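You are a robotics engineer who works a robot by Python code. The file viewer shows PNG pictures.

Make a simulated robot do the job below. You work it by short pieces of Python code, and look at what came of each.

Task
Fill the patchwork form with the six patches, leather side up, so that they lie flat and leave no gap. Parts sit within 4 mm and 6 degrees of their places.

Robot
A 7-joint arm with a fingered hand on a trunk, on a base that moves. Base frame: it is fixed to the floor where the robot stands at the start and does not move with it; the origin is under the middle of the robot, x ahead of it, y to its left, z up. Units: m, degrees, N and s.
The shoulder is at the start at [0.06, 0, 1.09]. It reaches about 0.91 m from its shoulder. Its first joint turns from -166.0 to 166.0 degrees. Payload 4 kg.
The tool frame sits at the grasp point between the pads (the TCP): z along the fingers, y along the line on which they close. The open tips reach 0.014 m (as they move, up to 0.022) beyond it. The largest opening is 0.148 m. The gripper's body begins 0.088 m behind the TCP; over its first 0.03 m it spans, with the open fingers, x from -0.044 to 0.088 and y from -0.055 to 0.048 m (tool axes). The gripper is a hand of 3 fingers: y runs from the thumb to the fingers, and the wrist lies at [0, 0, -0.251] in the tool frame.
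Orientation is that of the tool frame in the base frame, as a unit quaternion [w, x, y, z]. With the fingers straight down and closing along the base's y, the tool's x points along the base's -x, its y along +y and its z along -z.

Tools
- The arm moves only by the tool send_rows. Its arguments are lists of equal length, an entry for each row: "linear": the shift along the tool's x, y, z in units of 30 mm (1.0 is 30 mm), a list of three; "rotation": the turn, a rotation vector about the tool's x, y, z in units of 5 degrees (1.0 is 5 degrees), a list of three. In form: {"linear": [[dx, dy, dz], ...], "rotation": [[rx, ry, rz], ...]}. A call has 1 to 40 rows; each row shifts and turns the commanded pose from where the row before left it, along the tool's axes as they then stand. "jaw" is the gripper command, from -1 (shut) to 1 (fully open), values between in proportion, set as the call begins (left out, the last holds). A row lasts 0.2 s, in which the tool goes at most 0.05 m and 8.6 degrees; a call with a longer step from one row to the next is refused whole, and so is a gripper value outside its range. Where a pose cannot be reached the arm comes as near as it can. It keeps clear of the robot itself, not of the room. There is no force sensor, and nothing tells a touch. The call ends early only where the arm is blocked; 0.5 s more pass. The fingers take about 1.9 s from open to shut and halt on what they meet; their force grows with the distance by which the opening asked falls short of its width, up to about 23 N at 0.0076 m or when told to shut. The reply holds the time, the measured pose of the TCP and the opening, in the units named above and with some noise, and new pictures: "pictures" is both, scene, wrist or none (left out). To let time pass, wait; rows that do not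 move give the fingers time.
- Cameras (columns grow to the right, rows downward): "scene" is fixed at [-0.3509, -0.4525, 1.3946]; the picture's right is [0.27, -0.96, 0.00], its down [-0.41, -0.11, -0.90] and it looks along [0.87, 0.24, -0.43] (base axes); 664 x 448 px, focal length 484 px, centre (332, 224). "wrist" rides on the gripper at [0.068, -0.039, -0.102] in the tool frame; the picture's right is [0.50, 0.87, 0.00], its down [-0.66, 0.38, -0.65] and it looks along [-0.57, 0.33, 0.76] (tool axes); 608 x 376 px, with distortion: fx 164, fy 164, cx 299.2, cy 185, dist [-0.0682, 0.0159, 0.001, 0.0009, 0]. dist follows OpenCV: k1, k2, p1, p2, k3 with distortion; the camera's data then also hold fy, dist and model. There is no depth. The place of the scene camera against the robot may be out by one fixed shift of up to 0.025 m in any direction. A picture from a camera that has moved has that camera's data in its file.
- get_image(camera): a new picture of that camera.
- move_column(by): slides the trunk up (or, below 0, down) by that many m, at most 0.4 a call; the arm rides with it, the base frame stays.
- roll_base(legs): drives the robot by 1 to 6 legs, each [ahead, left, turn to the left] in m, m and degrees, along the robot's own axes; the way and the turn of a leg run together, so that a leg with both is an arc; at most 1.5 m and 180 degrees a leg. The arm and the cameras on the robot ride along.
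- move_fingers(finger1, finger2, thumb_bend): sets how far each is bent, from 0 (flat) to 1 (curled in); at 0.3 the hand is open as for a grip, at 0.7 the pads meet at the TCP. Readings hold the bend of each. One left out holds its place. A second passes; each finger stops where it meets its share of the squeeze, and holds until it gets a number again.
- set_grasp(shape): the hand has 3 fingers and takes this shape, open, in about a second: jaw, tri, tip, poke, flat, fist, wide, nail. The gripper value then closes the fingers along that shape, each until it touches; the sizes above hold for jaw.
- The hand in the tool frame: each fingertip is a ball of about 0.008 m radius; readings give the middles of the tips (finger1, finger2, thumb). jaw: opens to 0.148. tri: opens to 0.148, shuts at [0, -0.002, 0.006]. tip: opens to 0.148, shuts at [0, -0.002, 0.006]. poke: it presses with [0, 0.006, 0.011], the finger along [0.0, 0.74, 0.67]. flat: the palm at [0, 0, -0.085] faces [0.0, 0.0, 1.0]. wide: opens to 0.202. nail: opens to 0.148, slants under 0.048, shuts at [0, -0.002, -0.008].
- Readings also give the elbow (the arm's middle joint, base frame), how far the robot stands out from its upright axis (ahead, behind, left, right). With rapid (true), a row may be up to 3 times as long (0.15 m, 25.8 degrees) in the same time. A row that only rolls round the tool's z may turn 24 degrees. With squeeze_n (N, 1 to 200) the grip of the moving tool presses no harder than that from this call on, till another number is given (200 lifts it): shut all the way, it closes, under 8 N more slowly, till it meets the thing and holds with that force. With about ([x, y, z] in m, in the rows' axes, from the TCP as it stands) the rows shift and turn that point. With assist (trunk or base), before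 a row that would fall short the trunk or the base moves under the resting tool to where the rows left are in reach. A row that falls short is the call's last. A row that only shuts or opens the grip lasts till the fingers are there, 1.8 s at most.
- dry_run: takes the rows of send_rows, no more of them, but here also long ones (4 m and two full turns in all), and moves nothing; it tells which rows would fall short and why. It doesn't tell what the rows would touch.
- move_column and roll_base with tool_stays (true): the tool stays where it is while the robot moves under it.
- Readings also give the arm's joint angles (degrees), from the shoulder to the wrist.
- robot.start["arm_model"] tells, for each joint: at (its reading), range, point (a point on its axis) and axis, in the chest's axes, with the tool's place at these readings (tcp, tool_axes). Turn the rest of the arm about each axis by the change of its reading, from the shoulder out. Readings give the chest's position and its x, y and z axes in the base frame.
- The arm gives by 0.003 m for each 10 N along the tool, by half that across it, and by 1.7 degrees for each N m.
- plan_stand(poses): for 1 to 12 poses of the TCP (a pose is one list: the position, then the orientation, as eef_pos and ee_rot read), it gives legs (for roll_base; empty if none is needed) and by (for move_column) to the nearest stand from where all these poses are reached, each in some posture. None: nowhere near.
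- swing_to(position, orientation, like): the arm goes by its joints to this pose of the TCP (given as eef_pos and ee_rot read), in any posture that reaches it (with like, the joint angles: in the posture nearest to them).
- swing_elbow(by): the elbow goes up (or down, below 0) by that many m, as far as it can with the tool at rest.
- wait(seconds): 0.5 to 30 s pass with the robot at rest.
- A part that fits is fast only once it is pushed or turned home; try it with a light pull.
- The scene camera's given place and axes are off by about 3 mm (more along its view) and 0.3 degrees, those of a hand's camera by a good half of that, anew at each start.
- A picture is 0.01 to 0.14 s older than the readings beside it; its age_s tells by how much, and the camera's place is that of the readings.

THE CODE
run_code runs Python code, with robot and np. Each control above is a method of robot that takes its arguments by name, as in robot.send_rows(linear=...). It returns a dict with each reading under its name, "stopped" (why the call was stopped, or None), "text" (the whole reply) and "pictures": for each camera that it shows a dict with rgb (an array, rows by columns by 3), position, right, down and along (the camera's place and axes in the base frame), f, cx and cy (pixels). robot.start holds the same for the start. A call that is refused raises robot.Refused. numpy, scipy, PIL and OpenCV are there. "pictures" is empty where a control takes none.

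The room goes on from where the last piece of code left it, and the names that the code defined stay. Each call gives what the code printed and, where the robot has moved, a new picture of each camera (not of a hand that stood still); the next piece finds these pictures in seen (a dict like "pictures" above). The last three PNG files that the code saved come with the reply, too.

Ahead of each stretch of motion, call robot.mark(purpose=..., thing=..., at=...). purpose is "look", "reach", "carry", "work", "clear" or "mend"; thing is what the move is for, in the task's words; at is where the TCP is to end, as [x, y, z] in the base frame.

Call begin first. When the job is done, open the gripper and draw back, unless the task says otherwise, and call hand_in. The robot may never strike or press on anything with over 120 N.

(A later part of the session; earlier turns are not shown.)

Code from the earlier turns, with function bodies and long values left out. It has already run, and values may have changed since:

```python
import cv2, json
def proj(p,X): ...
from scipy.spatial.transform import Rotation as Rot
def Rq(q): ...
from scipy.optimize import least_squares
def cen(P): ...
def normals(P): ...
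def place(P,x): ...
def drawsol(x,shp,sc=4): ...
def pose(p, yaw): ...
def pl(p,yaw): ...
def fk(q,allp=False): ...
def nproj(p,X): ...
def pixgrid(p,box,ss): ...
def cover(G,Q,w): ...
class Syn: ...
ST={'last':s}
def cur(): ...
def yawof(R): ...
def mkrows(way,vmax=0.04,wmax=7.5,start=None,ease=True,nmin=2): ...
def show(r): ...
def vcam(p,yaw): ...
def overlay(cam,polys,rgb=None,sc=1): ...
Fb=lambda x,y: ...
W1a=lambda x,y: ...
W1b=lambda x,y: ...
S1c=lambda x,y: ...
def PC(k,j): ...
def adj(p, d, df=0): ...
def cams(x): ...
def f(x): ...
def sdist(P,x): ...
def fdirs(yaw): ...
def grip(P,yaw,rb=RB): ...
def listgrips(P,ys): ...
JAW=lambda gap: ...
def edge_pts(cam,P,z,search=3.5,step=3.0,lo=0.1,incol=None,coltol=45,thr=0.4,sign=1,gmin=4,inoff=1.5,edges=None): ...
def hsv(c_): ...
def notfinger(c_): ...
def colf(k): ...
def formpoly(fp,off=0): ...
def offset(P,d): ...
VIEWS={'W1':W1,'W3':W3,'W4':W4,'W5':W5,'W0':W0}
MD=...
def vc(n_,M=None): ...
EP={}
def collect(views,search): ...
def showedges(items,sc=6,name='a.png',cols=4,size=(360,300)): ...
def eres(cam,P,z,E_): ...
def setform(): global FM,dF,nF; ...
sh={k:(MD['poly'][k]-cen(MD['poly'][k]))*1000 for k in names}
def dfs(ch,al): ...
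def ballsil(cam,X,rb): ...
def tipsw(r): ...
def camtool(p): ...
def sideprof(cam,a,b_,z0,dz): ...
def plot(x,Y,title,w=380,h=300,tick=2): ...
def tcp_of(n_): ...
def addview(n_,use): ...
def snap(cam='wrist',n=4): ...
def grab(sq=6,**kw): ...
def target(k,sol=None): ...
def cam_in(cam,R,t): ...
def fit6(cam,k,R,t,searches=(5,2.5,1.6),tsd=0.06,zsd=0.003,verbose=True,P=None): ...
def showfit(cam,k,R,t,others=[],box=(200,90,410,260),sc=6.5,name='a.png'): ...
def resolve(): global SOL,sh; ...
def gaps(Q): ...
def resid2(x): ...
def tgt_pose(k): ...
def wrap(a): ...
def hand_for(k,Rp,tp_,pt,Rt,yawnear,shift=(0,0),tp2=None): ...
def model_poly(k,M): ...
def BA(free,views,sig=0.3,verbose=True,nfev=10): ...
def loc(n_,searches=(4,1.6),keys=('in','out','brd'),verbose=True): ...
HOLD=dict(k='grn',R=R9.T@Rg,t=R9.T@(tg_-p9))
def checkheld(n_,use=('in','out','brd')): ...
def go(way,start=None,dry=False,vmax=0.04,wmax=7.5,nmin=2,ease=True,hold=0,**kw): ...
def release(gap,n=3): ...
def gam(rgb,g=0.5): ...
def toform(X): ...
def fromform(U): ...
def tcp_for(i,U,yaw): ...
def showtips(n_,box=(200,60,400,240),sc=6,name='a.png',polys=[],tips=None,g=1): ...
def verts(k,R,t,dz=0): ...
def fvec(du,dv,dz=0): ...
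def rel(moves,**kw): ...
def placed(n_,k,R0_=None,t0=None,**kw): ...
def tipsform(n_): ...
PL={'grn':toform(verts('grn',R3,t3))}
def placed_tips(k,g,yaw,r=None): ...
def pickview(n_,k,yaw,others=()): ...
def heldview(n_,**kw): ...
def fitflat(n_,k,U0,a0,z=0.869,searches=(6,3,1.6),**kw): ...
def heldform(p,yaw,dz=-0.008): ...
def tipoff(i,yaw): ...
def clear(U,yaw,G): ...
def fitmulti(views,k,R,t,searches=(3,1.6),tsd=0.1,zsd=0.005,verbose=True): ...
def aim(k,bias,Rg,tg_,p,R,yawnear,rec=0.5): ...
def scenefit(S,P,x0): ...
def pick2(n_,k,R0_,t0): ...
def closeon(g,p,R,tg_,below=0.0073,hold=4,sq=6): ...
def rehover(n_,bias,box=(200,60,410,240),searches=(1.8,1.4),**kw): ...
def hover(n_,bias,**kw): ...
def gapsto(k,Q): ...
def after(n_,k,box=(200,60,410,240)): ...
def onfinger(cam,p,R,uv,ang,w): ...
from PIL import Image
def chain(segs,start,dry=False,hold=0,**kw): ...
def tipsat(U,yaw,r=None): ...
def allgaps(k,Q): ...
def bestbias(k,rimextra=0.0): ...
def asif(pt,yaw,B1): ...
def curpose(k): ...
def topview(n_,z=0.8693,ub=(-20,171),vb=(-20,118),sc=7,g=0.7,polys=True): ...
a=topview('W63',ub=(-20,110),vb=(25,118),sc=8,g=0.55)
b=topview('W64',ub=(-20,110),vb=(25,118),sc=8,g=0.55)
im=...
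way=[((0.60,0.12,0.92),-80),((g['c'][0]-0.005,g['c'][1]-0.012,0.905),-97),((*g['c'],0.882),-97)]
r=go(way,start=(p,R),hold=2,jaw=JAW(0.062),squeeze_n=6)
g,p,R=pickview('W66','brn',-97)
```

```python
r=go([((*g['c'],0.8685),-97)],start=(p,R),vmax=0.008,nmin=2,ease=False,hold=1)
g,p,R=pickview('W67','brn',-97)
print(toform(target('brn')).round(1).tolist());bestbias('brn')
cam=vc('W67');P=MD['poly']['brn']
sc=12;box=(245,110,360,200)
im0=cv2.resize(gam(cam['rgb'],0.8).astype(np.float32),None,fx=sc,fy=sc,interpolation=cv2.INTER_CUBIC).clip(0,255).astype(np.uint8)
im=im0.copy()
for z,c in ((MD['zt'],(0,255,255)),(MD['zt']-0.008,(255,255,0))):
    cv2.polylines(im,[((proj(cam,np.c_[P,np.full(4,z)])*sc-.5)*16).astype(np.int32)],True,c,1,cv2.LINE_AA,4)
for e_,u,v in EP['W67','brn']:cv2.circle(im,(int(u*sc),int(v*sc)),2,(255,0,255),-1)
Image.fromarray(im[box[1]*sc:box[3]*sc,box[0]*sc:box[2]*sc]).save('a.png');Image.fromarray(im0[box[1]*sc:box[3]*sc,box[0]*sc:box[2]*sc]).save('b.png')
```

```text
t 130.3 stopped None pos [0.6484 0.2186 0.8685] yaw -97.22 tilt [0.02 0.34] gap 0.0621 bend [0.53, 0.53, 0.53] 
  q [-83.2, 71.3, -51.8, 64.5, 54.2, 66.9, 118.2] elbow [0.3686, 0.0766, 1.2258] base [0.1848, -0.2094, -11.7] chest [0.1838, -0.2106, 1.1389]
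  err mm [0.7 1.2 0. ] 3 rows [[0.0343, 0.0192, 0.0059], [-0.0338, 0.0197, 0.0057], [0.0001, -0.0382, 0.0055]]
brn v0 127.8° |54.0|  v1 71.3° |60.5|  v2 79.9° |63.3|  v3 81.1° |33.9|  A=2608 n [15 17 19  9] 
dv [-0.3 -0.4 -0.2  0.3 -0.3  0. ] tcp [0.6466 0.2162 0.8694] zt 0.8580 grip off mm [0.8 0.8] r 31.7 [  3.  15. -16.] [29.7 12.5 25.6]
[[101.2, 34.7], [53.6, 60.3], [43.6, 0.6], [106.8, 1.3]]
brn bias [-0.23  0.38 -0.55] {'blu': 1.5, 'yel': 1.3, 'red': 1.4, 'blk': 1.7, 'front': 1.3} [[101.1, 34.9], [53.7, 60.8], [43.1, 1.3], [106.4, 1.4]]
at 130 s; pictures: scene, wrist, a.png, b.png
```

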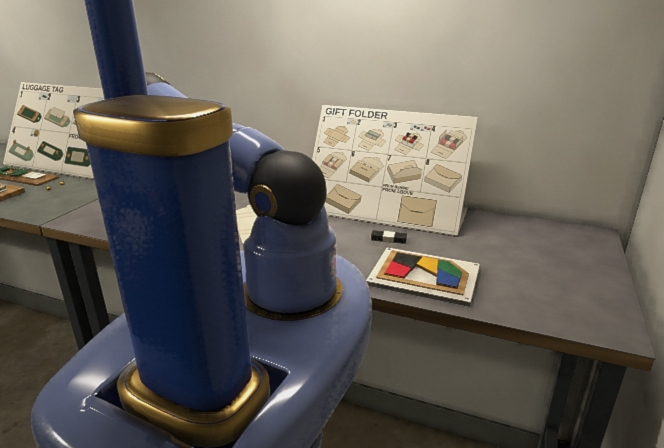

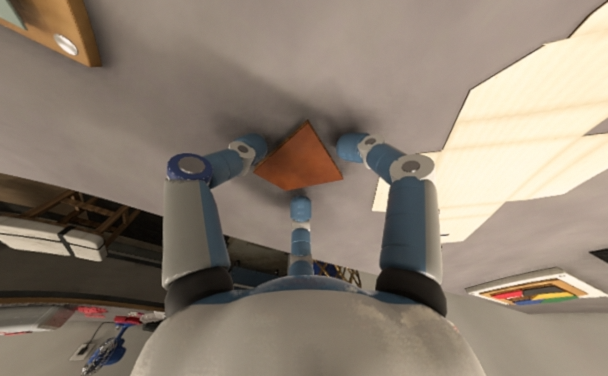

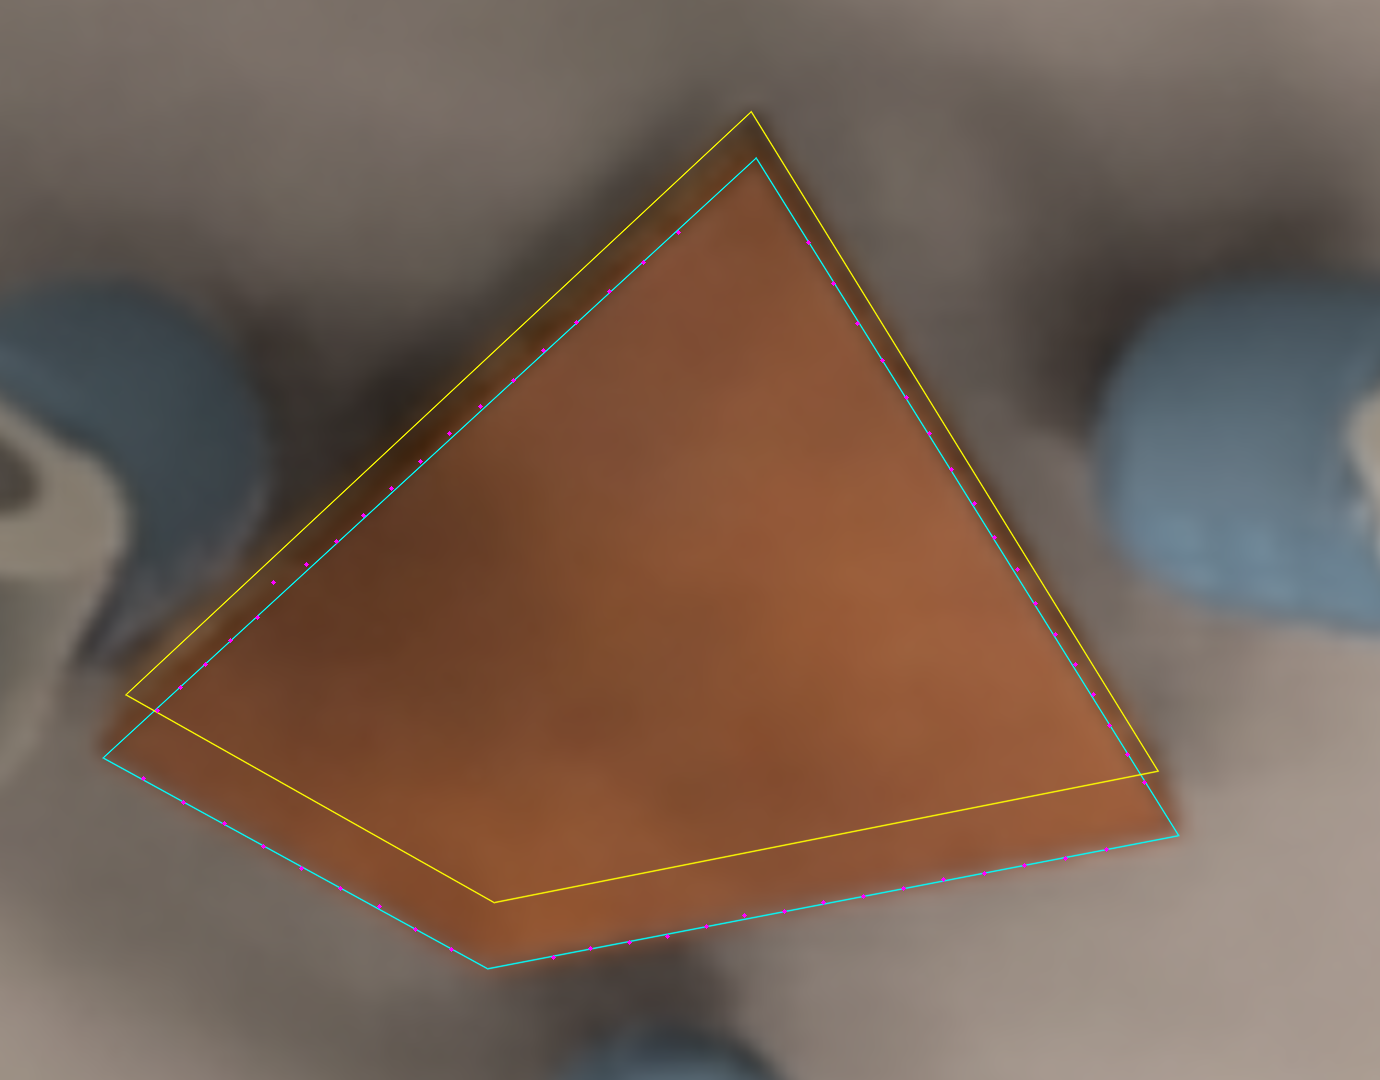

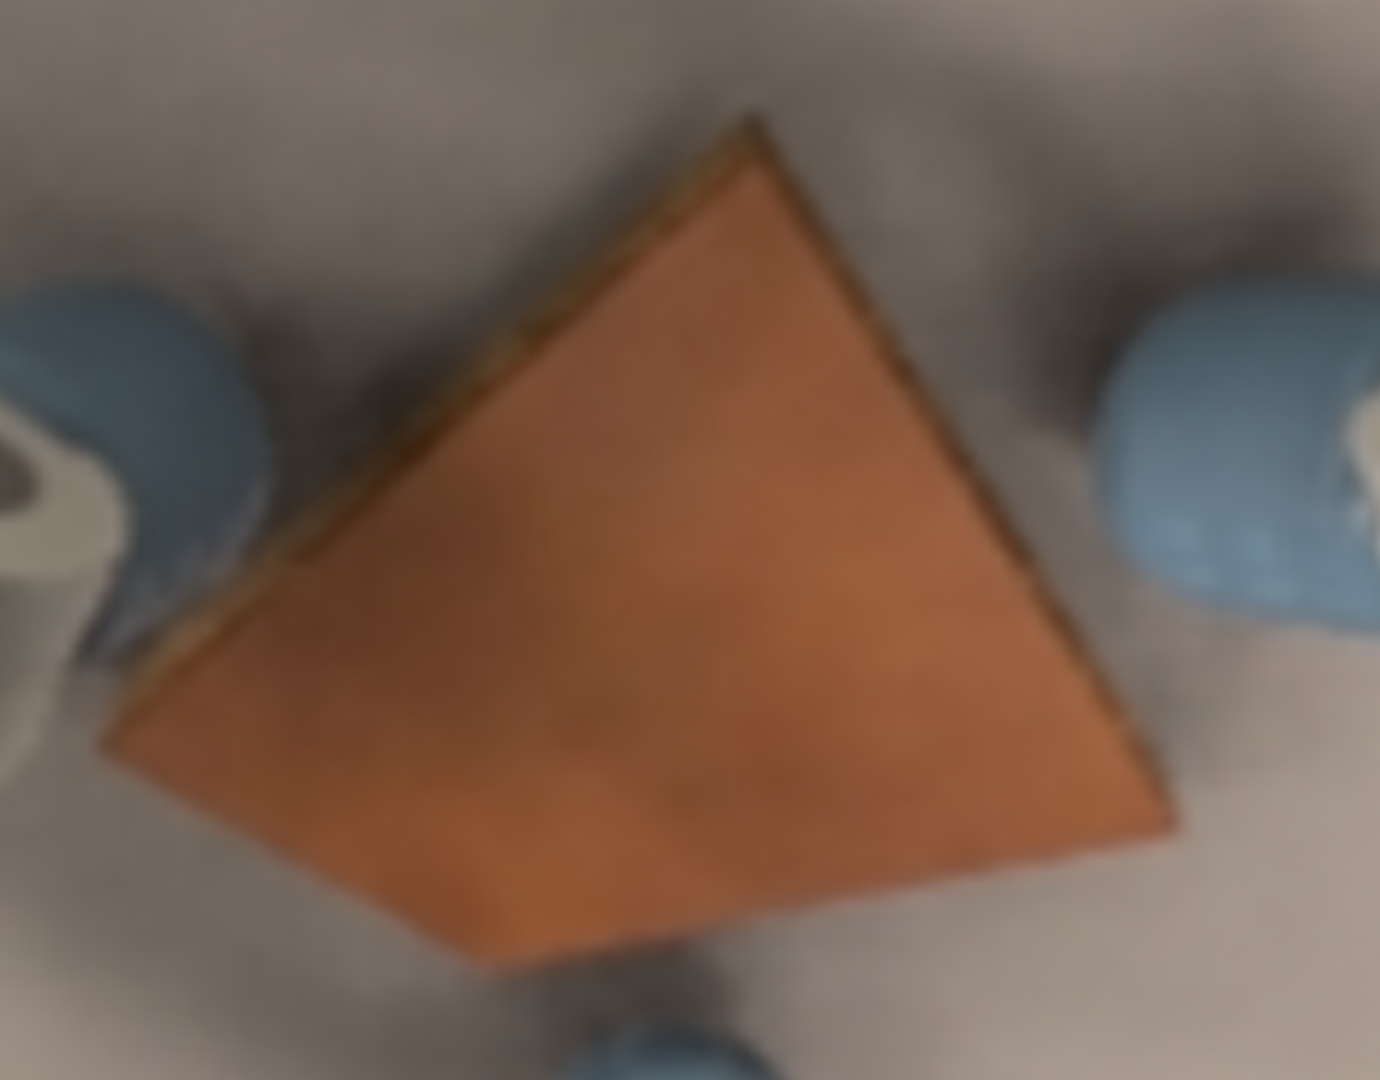

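```python
tg_=np.r_[cen(MD['poly']['brn']),MD['zt']]
r=closeon(g,p,R,tg_,below=0.0073,hold=6,sq=6)
p,R,Rg,tg_=heldview('W68',tsd=0.015)
```

```text
t 131.8 stopped None pos [0.6465 0.2186 0.865 ] yaw -97.22 tilt [0.01 0.23] gap 0.0456 bend [0.59, 0.57, 0.58] 
  q [-82.9, 71.9, -51.6, 64.0, 54.3, 66.7, 118.3] elbow [0.3743, 0.0755, 1.2254] base [0.1848, -0.2094, -11.7] chest [0.1837, -0.2108, 1.1389]
  err mm [-0.9  1.6 -0.3] 7 rows [[0.0243, 0.0146, 0.0049], [-0.0281, 0.0169, 0.0053], [0.0003, -0.0288, 0.0065]]
brn n [17 20 25 14] med px 0.10 t [0.6449 0.2164 0.858 ] rot 0.05 tilt [ 0.1 -0.1] sd [ 0.3  0.2  0.5  5.  10.4  3.7]
in tool [-2.6  1.1  6.8] before grip [-1.2 -0.4  7.3] turned [ 0.2 -0.1  0.1] tcp [0.6476 0.2171 0.8648] radii [28.3 32.8 28.8]
at 132 s; pictures: scene, wrist, a.png
```

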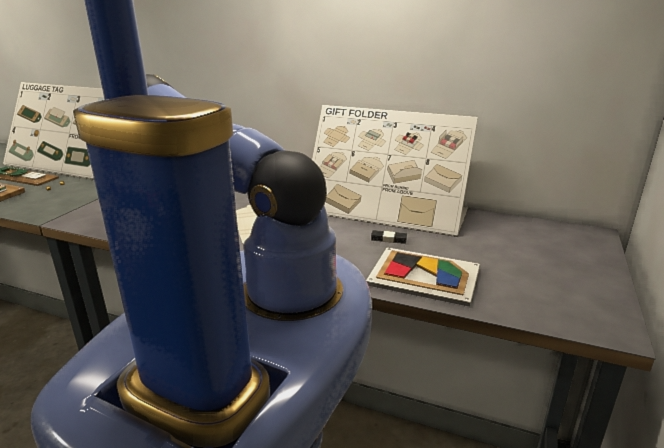

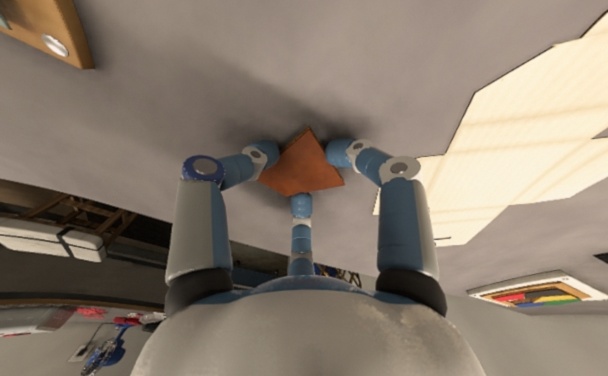

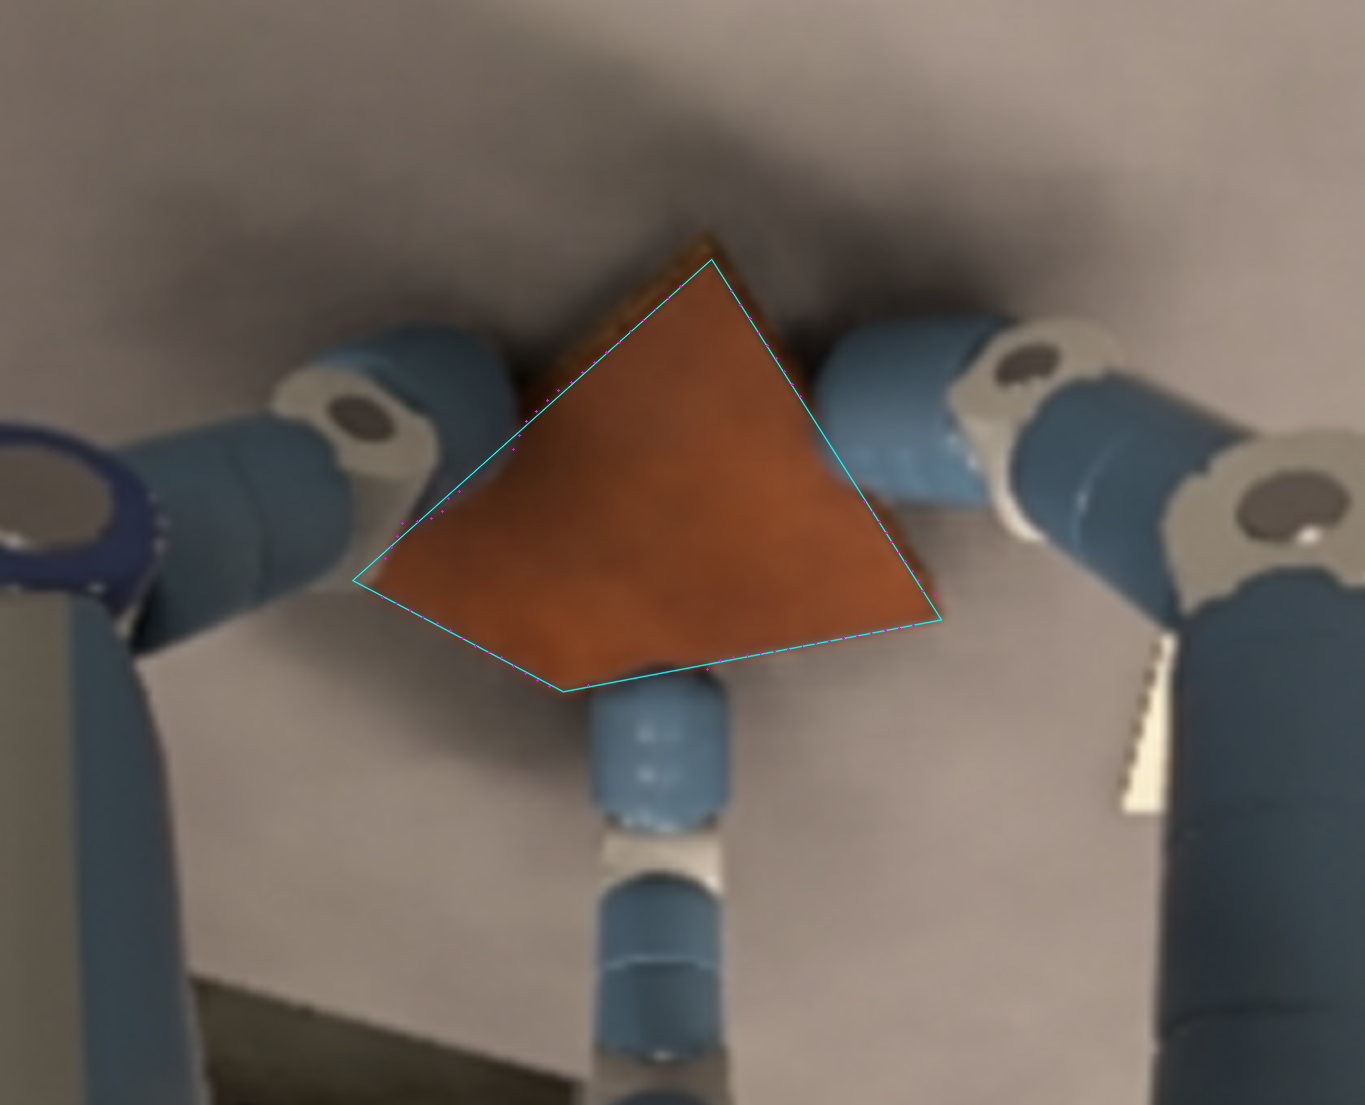

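```python
BB=bestbias('brn')
xy,yw=aim('brn',BB,Rg,tg_,p,R,12);print(xy,yw)
robot.mark(purpose='carry',thing='brown patch',at=[*xy.round(4).tolist(),0.886])
r=chain([([((p[0],p[1]-0.001,0.877),yawof(R))],dict(vmax=0.007,nmin=2,ease=False)),([((p[0]-0.004,p[1]-0.018,0.898),yawof(R)+5)],dict(vmax=0.016,nmin=2,ease=False))],(p,R),hold=1)
p,R,Rg,tg_=heldview('W69',tsd=0.015)
xy,yw=aim('brn',BB,Rg,tg_,p,R,12)
way2=[((0.63,0.14,0.908),-82),((xy[0]+0.008,xy[1]+0.03,0.908),yw-4),((*xy,0.8915),yw)]
go(way2,start=(p,R),vmax=0.026,dry=True)
```

```text
brn bias [-0.23  0.38 -0.55] {'blu': 1.5, 'yel': 1.3, 'red': 1.4, 'blk': 1.7, 'front': 1.3} [[101.1, 34.9], [53.7, 60.8], [43.1, 1.3], [106.4, 1.4]]
[ 0.51343982 -0.40065657] 10.179547414002514
t 133.0 stopped None pos [0.6445 0.1993 0.8965] yaw -91.83 tilt [ 0.23 -0.  ] gap 0.0444 bend [0.59, 0.57, 0.59] 
  q [-85.0, 67.3, -53.9, 69.9, 53.6, 67.6, 110.4] elbow [0.3598, 0.0714, 1.2483] base [0.1848, -0.2094, -11.7] chest [0.1834, -0.2104, 1.1398]
  err mm [ 0.9  0.2 -1.5] 5 rows [[0.0243, 0.0146, 0.0049], [-0.0281, 0.0171, 0.0063], [0.0003, -0.0288, 0.0065]]
brn n [18 21 25 15] med px 0.27 t [0.6406 0.1972 0.8902] rot 7.28 tilt [-0.8  1.1] sd [ 0.3  0.2  0.5  7.2 11.1  4.6]
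in tool [-2.4  1.5  7.1] before grip [-1.2 -0.4  7.3] turned [-0.9 -0.6  2.3] tcp [0.6431 0.1986 0.8974] radii [28.3 32.9 28.8]
26 every row is in reach
fingertips at the last pose, as now bent (base frame): [[0.526, -0.372, 0.889], [0.536, -0.424, 0.888], [0.487, -0.404, 0.888]]
at 133 s; pictures: scene, wrist, a.png
```

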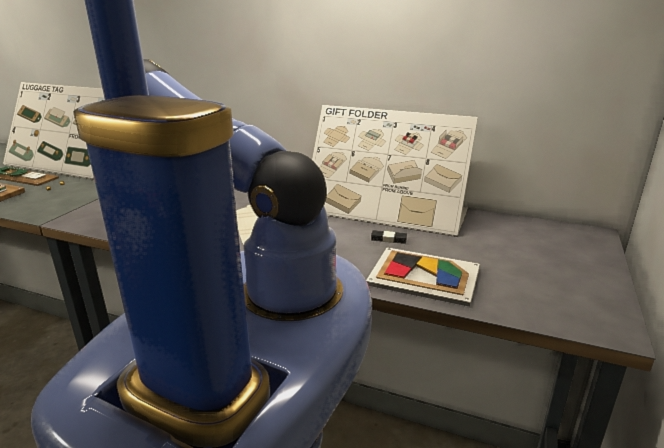

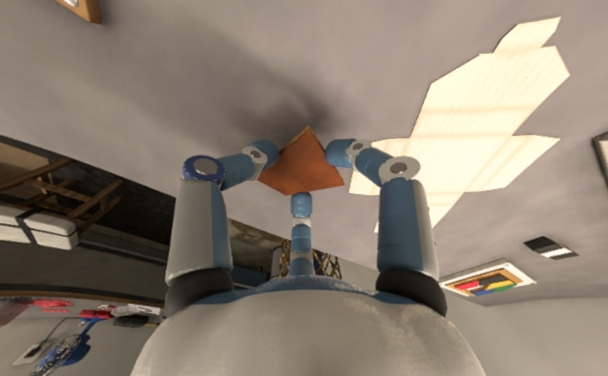

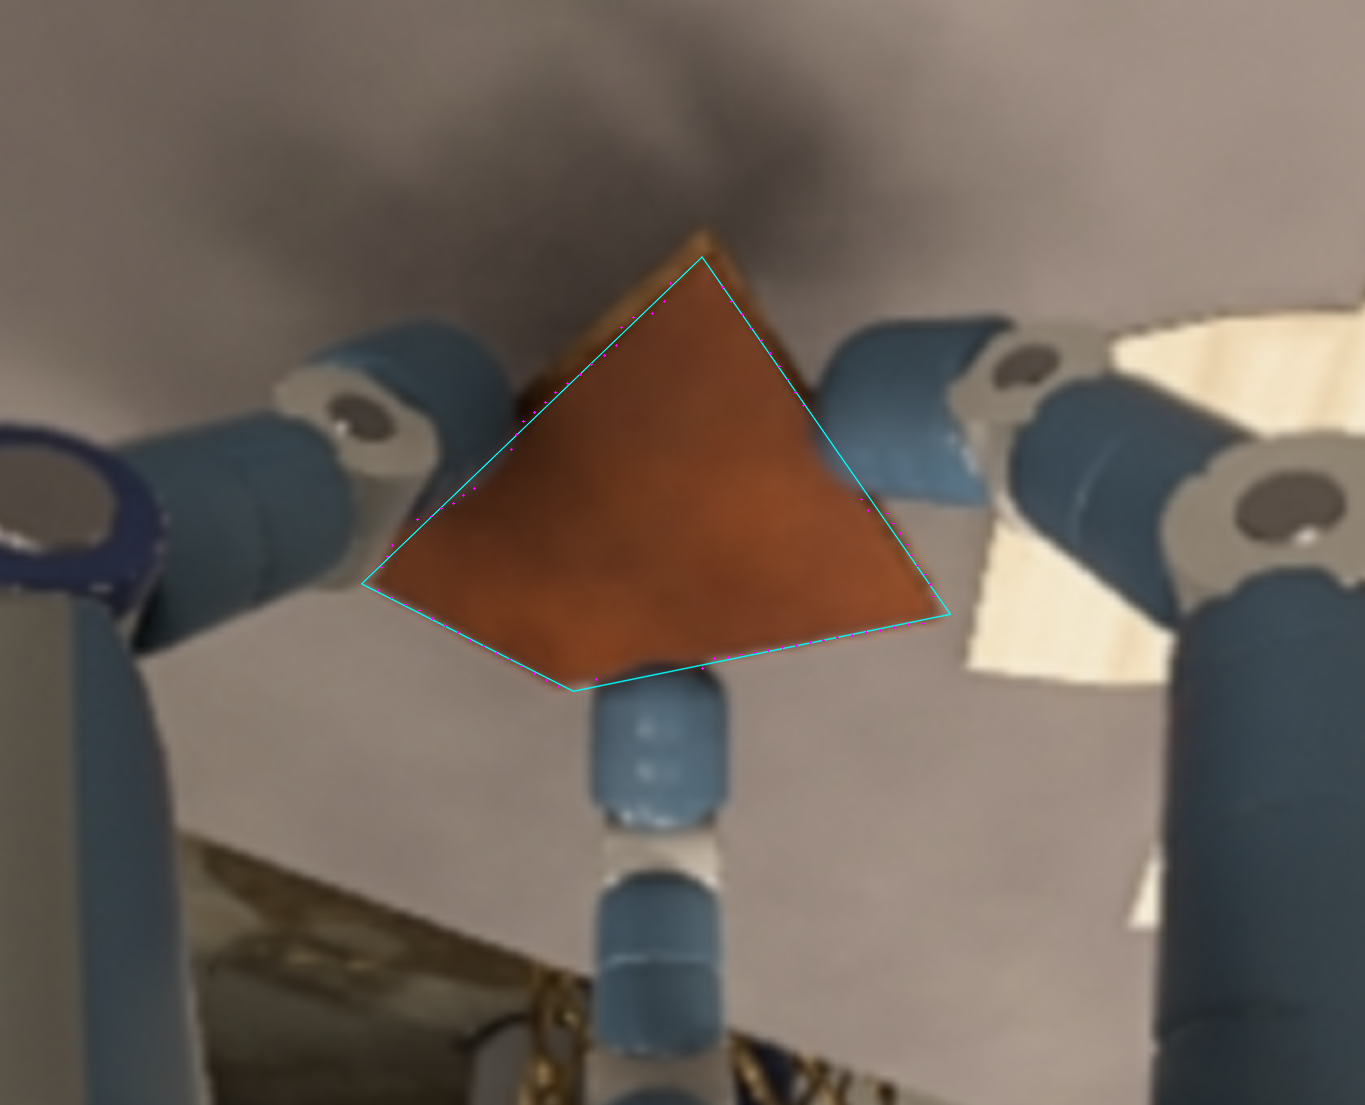

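```python
from scipy.ndimage import map_coordinates
def sil_pts(cam,P,z,edges,half=3.0,lo=0.06,step=2,kk=0.32):
    I=np.asarray(cam['rgb'],float);S_=I[...,2]-kk*I[...,0];nn=normals(P);out=[]
    for i in edges:
        a,b_=P[i],P[(i+1)%len(P)];L=np.linalg.norm(np.diff(proj(cam,np.array([[*a,z],[*b_,z]])),axis=0))
        for t in np.linspace(lo,1-lo,int(L/step)):
            x=np.r_[a+(b_-a)*t,z];u,u2,u3=proj(cam,[x,x+np.r_[(b_-a)*0.01,0],x+np.r_[nn[i]*0.001,0]])
            tg=(u2-u)/np.linalg.norm(u2-u);nr=np.array([tg[1],-tg[0]]);nr*=np.sign(nr@(u3-u))
            ss=np.arange(-half,half+.01,0.1);G=u[None,None]+ss[:,None,None]*nr+np.linspace(-1,1,3)[None,:,None]*tg-0.5
            s=map_coordinates(S_,[G[...,1],G[...,0]],order=1).mean(1)
            co=np.array([map_coordinates(I[...,c],[G[-5:,:,1],G[-5:,:,0]],order=1).mean() for c in range(3)])
            si,so=s[:8].mean(),s[-8:].mean()
            if so-si<18 or abs(si)>12 or co[2]>0.97*co[0]:continue
            j=np.argmax(s>(si+so)/2)
            if j<1:continue
            f=((si+so)/2-s[j-1])/(s[j]-s[j-1]);out.append((i,*(u+(ss[j-1]+0.1*f)*nr)))
    return np.array(out).reshape(-1,3)
def fitbr(cam,R,t,tsd=0.008,zsd=0.001,far=(0,3),near=(1,2),k='brn',its=3,off=(0,0),verbose=True):
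    P=sh[k]/1000;R_,t_=R.copy(),np.array(t,float);x=np.zeros(6)
    def T(x): return Rot.from_rotvec(x[3:]).as_matrix()@R_,t_+x[:3]
    for it in range(its):
        c_=cam_in(cam,*T(x));E1=edge_pts(c_,P,0,search=2.2 if it==0 else 1.6,step=2,lo=0.07,incol=colf(k),edges=far);E2=sil_pts(c_,P,-0.008,near);sig=0.5 if it==0 else 0.25
        o2=np.array([off[near.index(int(i))] for i in E2[:,0]])
        def f(y):
            c_=cam_in(cam,*T(y/1000));e_=np.r_[eres(c_,P,0,E1),eres(c_,P,-0.008,E2)-o2]/sig
            return np.r_[np.sign(e_)*np.sqrt(np.log1p(e_*e_))*0.7,y/1000/[.01,.01,zsd,tsd,tsd,.2]]
        o=least_squares(f,x*1000+1e-3);x=o.x/1000
    R,t=T(x);c_=cam_in(cam,R,t);ST['E']=np.r_[E1,E2]
    if verbose:print('n',np.bincount(ST['E'][:,0].astype(int),minlength=4),'med',np.median(np.abs(eres(c_,P,0,E1))).round(2),np.median(np.abs(eres(c_,P,-.008,E2))).round(2),'t',t.round(4),'rot %.2f'%np.degrees(np.arctan2(R[1,0],R[0,0])),'tilt',np.degrees(R[:2,2]).round(1))
    return R,t
t0=np.r_[cen(MD['poly']['brn']),MD['zt']];print(t0)
for n_ in ['W66','W67']:
    c_=cam_in(vc(n_),np.eye(3),t0);P=sh['brn']/1000
    E2=sil_pts(c_,P,-0.008,(1,2));e=eres(c_,P,-0.008,E2)
    for i in (1,2):print(n_,i,e[E2[:,0]==i].round(1))
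    fitbr(vc(n_),np.eye(3),t0)
p8,R8=tcp_of('W68');Ra,ta=fitbr(vc('W68'),np.eye(3),np.r_[0.6449,0.2164,0.858]);print(R8.T@(ta-p8)*1000)
p9,R9=tcp_of('W69');Rb,tb=fitbr(vc('W69'),R9@R8.T@Ra,p9+R9@R8.T@(ta-p8));print(R9.T@(tb-p9)*1000,np.degrees(Rot.from_matrix(R8@R9.T@Rb@Ra.T).as_rotvec()))
showfit(vc('W69'),'brn',Rb,tb,box=(245,110,360,200),sc=12)
```

```text
[0.64633465 0.21759001 0.8580453 ]
W66 1 [0.5 0.5 0.6 0.6 0.5 0.6 0.7 0.6 0.6 0.5 0.6 0.6 0.6 0.7 0.6 0.6 0.6 0.7
 0.8 0.8 0.9 0.9 0.8 0.7 0.8 0.8 0.6 0.6 0.5 0.4]
W66 2 [0.3 0.3 0.2 0.4 0.6 0.6 0.6 0.5 0.4 0.5 0.4 0.4 0.6 0.5 0.5 0.2 0.1 0.2
 0.3 0.5 0.6 0.6 0.6 0.5 0.4 0.5 0.7]
n [23 30 27 14] med 0.02 0.08 t [0.6476 0.218  0.8597] rot -0.08 tilt [-0.  -0.1]
W67 1 [0.5 0.4 0.5 0.5 0.5 0.5 0.5 0.6 0.6 0.5 0.5 0.6 0.6 0.6 0.7 0.7 0.5 0.5
 0.5 0.5 0.4 0.4 0.4 0.4 0.4 0.5 0.4 0.4 0.4 0.4 0.4 0.3]
W67 2 [-0.   0.   0.3  0.3  0.4  0.4  0.3  0.3  0.3  0.2  0.2  0.2  0.3  0.5
  0.3  1.   1.2  0.9  0.7  0.7  0.7  0.5  0.2  0.3  0.5]
n [25 32 30 15] med 0.08 0.1 t [0.6472 0.2179 0.859 ] rot 0.09 tilt [-0.1  0.1]
n [17 13 14 14] med 0.11 0.08 t [0.6456 0.2165 0.8587] rot 0.27 tilt [0. 0.]
[-1.91139312  0.8469155   6.07292427]
n [18 19 17 14] med 0.09 0.1 t [0.6407 0.1978 0.8904] rot 4.96 tilt [-0.6  0.2]
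[-2.38345037  0.88543448  6.99302071] [-0.05583519 -0.27219629 -0.38948788]
at 133 s; pictures: a.png
```

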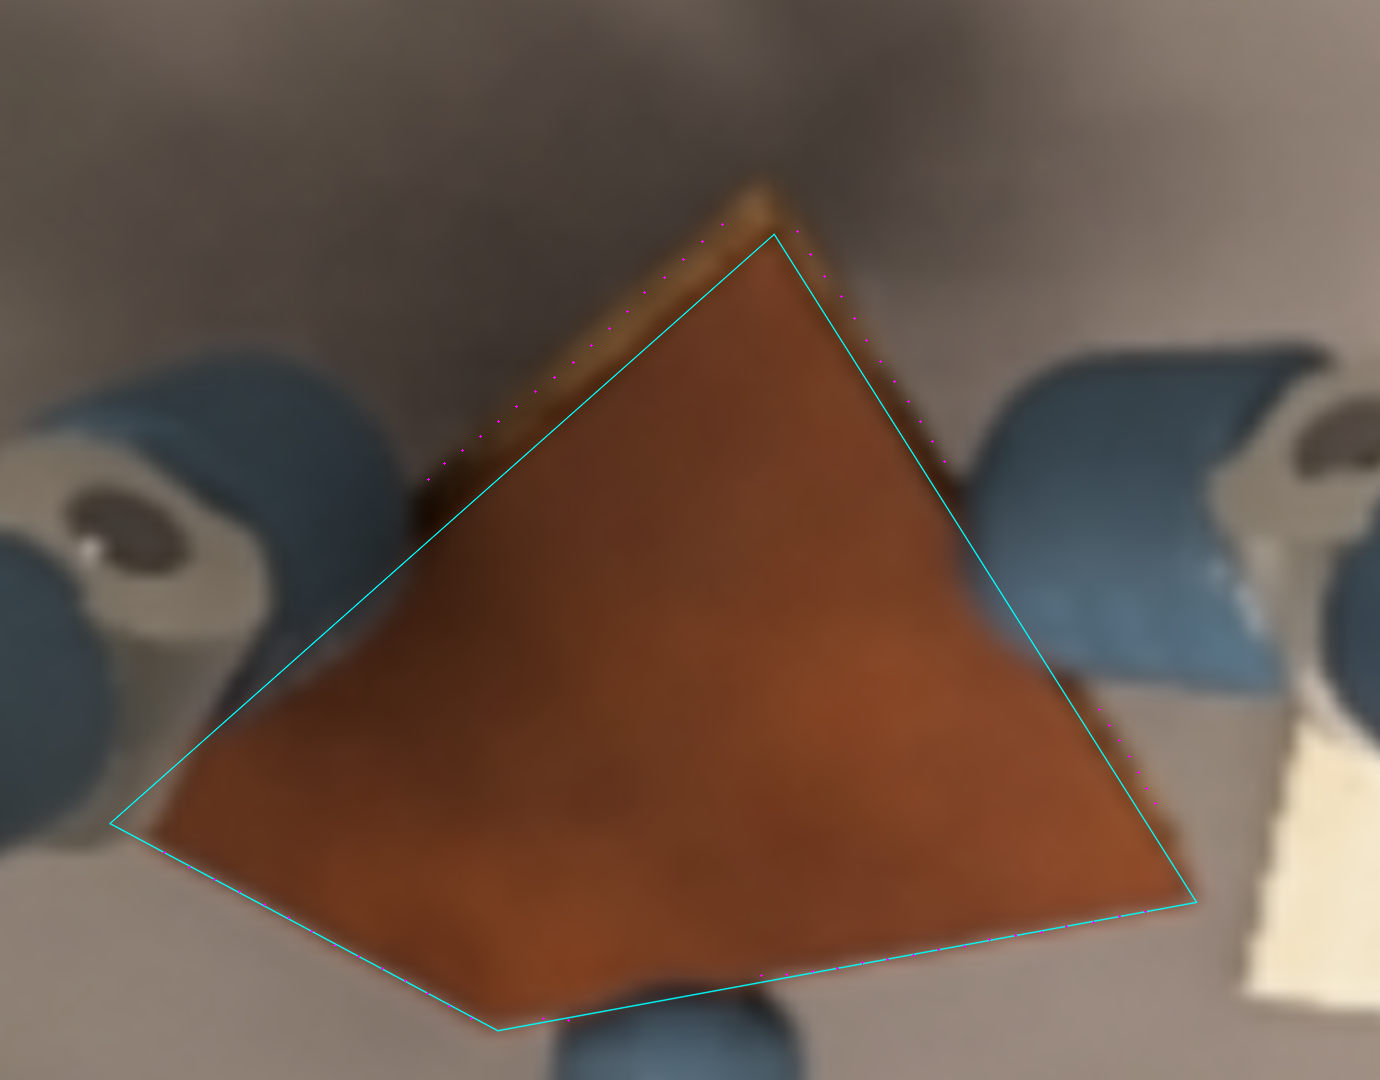

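```python
OFF=(0.5,0.35)
Rg,tg_=fitbr(vc('W69'),Rb,tb,off=OFF);p,R=tcp_of('W69');HOLD['R'],HOLD['t']=R.T@Rg,R.T@(tg_-p);print(HOLD['t']*1000)
xy,yw=aim('brn',BB,Rg,tg_,p,R,12)
way2=[((0.63,0.14,0.908),-82),((xy[0]+0.008,xy[1]+0.03,0.908),yw-4),((*xy,0.8925),yw)]
r=go(way2,start=(p,R),vmax=0.026,hold=2)
def hoverbr(n_,bias,new=True,box=(220,90,390,230),**kw):
    if new: addview(n_,['in','out','brd']);loc(n_,searches=(6,3,1.6))
    p,R=tcp_of(n_);k='brn'
    Rg,tg_=fitbr(vc(n_),R@HOLD['R'],p+R@HOLD['t'],off=OFF,**kw)
    print('in tool',(R.T@(tg_-p)*1000).round(1),'was',(HOLD['t']*1000).round(1),'turned',np.degrees(Rot.from_matrix(Rg@HOLD['R0'].T@R.T).as_rotvec()).round(1))
    showfit(vc(n_),k,Rg,tg_,others=[(fromform(PL[j]),0.8693,(255,128,255)) for j in PL],box=box,sc=8)
    xy,yw=aim(k,bias,Rg,tg_,p,R,ST['yaw'],rec=0);Q=toform(verts(k,Rg,tg_,-.008))
    print('correction (u,v) mm',(toform(xy)-toform(p)).round(1),'deg %.1f'%wrap(yw-yawof(R)),'underside',(verts(k,Rg,tg_,-.008)[:,2]*1000).round(1),Q.round(1).tolist(),gapsto(k,Q))
    return p,R,Rg,tg_,xy,yw
p,R,Rg,tg_,xy,yw=hoverbr('W70',BB)
```

```text
n [18 19 17 14] med 0.09 0.46 t [0.6398 0.1974 0.8894] rot 4.80 tilt [-0.7  0. ]
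[-3.29763095  1.38176191  7.96750787]
t 138.7 stopped None pos [ 0.5141 -0.3968  0.8948] yaw 10.62 tilt [-0.15 -0.18] gap 0.0443 bend [0.58, 0.57, 0.59] 
  q [-9.3, 28.0, -33.8, 134.6, 36.0, 26.1, -76.7] elbow [0.4246, -0.2492, 1.4256] base [0.1848, -0.2094, -11.7] chest [0.1835, -0.2102, 1.1403]
  err mm [1.  3.3 2.3] 28 rows [[0.0251, 0.0166, 0.0057], [-0.0281, 0.0171, 0.0063], [0.0002, -0.0278, 0.0063]]
W70 dv [-0.   0.3  0.4  2.4  2.1  1.7] cost 14.4 n 228 tcp [ 0.5136 -0.3984  0.8955] yaw 10.65
n [17  9 17 13] med 0.1 0.39 t [ 0.5159 -0.4022  0.8864] rot 106.41 tilt [-0.  -0.8]
in tool [-4.2  1.5  9.1] was [-3.3  1.4  8. ] turned [ 0.6  0.1 -1.3]
correction (u,v) mm [ 1.  -0.9] deg 0.9 underside [878.  878.6 878.8 878. ] [[100.2, 35.2], [53.3, 61.9], [41.8, 2.5], [105.0, 1.6]] {'blu': 2.6, 'yel': 0.6, 'red': -0.1, 'blk': 0.8, 'front': 1.6}
at 139 s; pictures: scene, wrist, a.png
```

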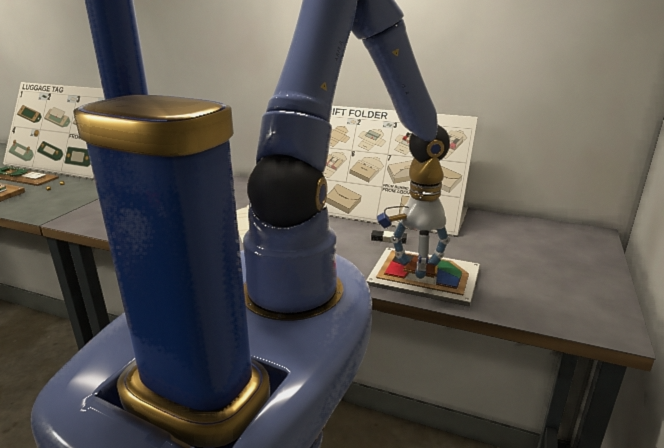

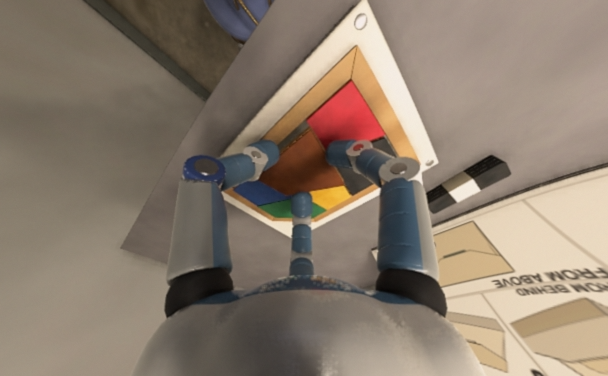

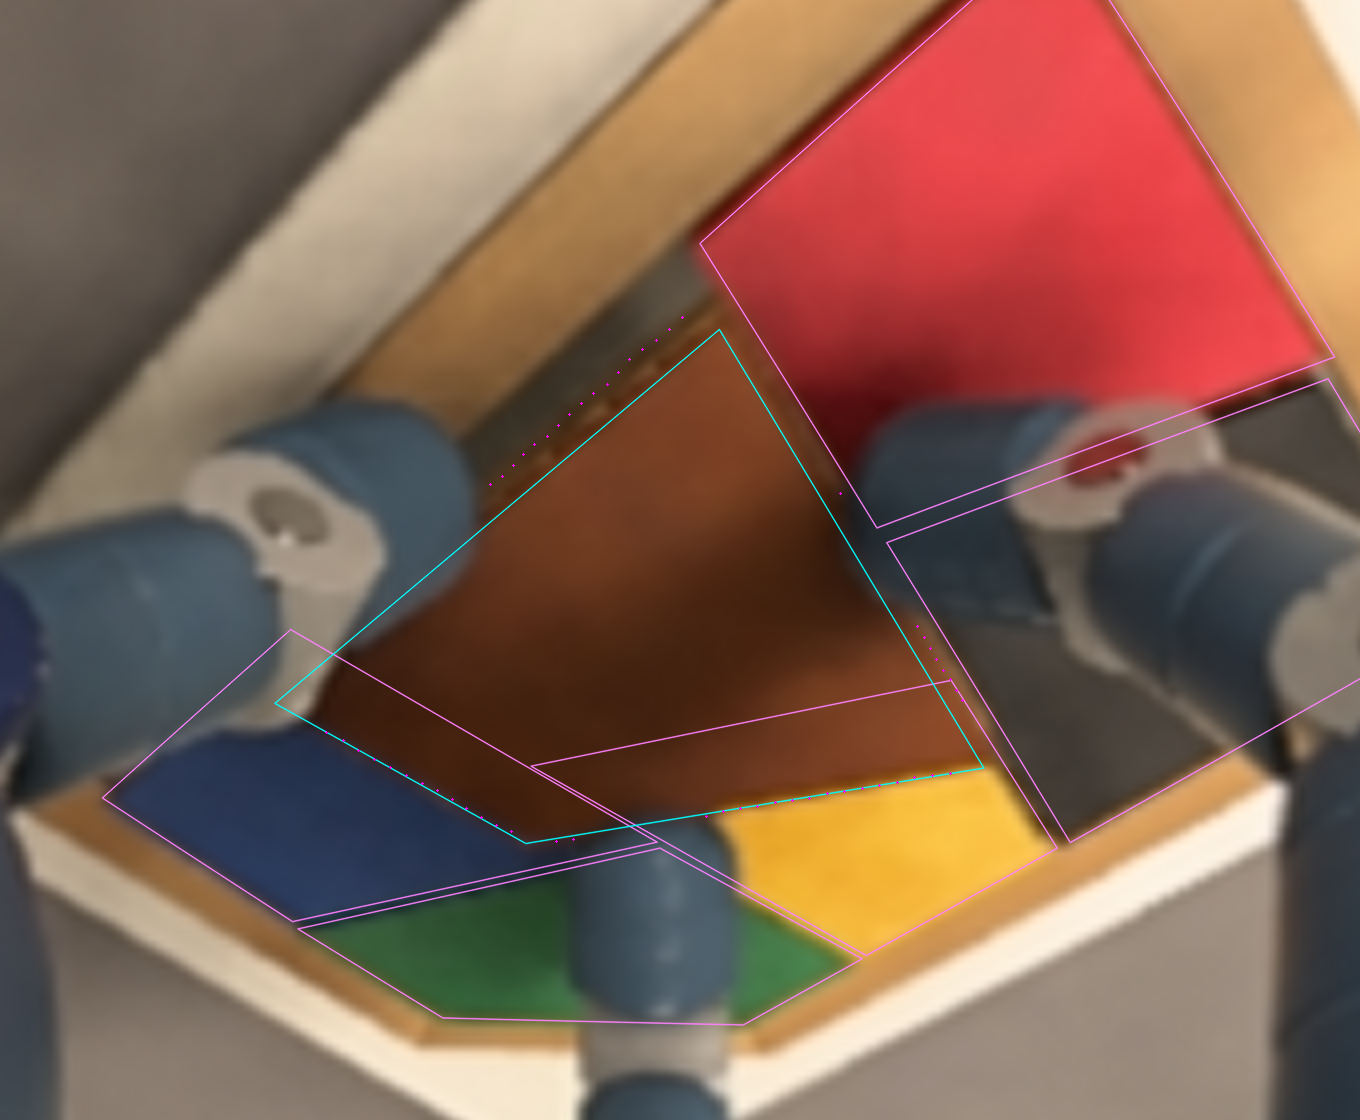

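```python
sc=9;box=(245,115,360,205);ims=[]
p8,R8=tcp_of('W68');Ra,ta=fitbr(vc('W68'),np.eye(3),np.r_[0.6449,0.2164,0.858],off=OFF);print('W68',(R8.T@(ta-p8)*1000).round(1))
c8=cam_in(vc('W68'),Ra,ta);P=sh['brn']/1000
top8=proj(c8,np.c_[P,np.zeros(4)]);bot8=proj(c8,np.c_[P,np.full(4,-.008)])
for n_ in ['W68','W69','W70']:
    im=cv2.resize(gam(VIEWS[n_]['rgb'],0.6).astype(np.float32),None,fx=sc,fy=sc,interpolation=cv2.INTER_CUBIC).clip(0,255).astype(np.uint8)
    cv2.polylines(im,[((top8*sc-.5)*16).astype(np.int32)],True,(0,255,255),1,cv2.LINE_AA,4)
    cv2.polylines(im,[((bot8[1:]*sc-.5)*16).astype(np.int32)],False,(255,255,0),1,cv2.LINE_AA,4)
    ims.append(im[box[1]*sc:box[3]*sc,box[0]*sc:box[2]*sc])
    c_=dict(c8);c_['rgb']=VIEWS[n_]['rgb'];c_.pop('spl',None)
    E1=edge_pts(c_,P,0,search=2.2,step=2,lo=0.07,incol=colf('brn'),edges=(0,3));E2=sil_pts(c_,P,-0.008,(1,2))
    e1,e2=eres(c_,P,0,E1),eres(c_,P,-0.008,E2)
    for i in (0,3):print(n_,i,e1[E1[:,0]==i].round(1))
    for i in (1,2):print(n_,i,e2[E2[:,0]==i].round(1))
for i,nm in enumerate('abc'):Image.fromarray(ims[i]).save(nm+'.png')
```

```text
n [17 14 12 14] med 0.1 0.47 t [0.6447 0.2162 0.8578] rot 0.15 tilt [-0.  -0.1]
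W68 [-2.8  1.3  7. ]
W68 0 [-0.3  0.7 -0.2 -0.4 -0.3 -0.1 -0.1  0.1 -0.  -0.  -0.  -0.1  0.1 -0.
 -0.   0.1 -0. ]
W68 3 [ 0.1 -0.  -0.  -0.1 -0.2 -0.2 -0.   0.2  0.1 -0.1  0.1  0.2  0.4  0.4]
W68 1 [0.5 0.5 0.5 0.5 0.6 0.6 0.6 0.4 0.5 0.5 0.5 0.5 0.5 0.5]
W68 2 [0.3 0.3 0.3 0.4 0.5 0.3 0.2 0.2 0.5 0.4 0.3 0.3]
W69 0 [-0.9 -1.1 -0.7 -0.5 -0.4 -0.5 -0.4 -0.3 -0.4 -0.3 -0.4 -0.3 -0.2 -0.3
 -0.2 -0.3 -0.2]
W69 3 [-0.5 -0.5 -0.6 -0.6 -0.6 -0.5 -0.4 -0.3 -0.4 -0.4 -0.4 -0.4 -0.3 -0.2]
W69 1 [-0.  -0.   0.1  0.2  0.2  0.2  0.2  0.3  0.4  0.4  0.4  0.3  0.2  0.2
  0.4  0.1  0.   0.1]
W69 2 [ 0.1 -0.1 -0.4  0.   0.2 -0.2 -0.3 -0.4 -0.4  0.   0.4  0.5  0.6  0.8
  1.   1.1  1. ]
W70 0 [-0.4 -0.5 -0.5 -0.3 -0.4 -0.3 -0.1 -0.3 -0.1 -0.  -0.1 -0.  -0.1 -0.
  0.1 -0. ]
W70 3 [-0.7 -1.1 -1.  -0.9 -0.8 -0.9 -1.  -1.1 -1.  -0.9 -0.7 -0.6 -0.7 -0.9]
W70 1 [-0.7 -0.7 -0.7 -0.8 -0.8 -0.7 -0.6  0.2]
W70 2 [-0.1 -0.2 -0.1  0.1  0.  -0.3  0.1  0.3  0.1 -0.  -0.   0.3  0.2 -0.
  0.   0.3]
at 139 s; pictures: a.png, b.png, c.png
```

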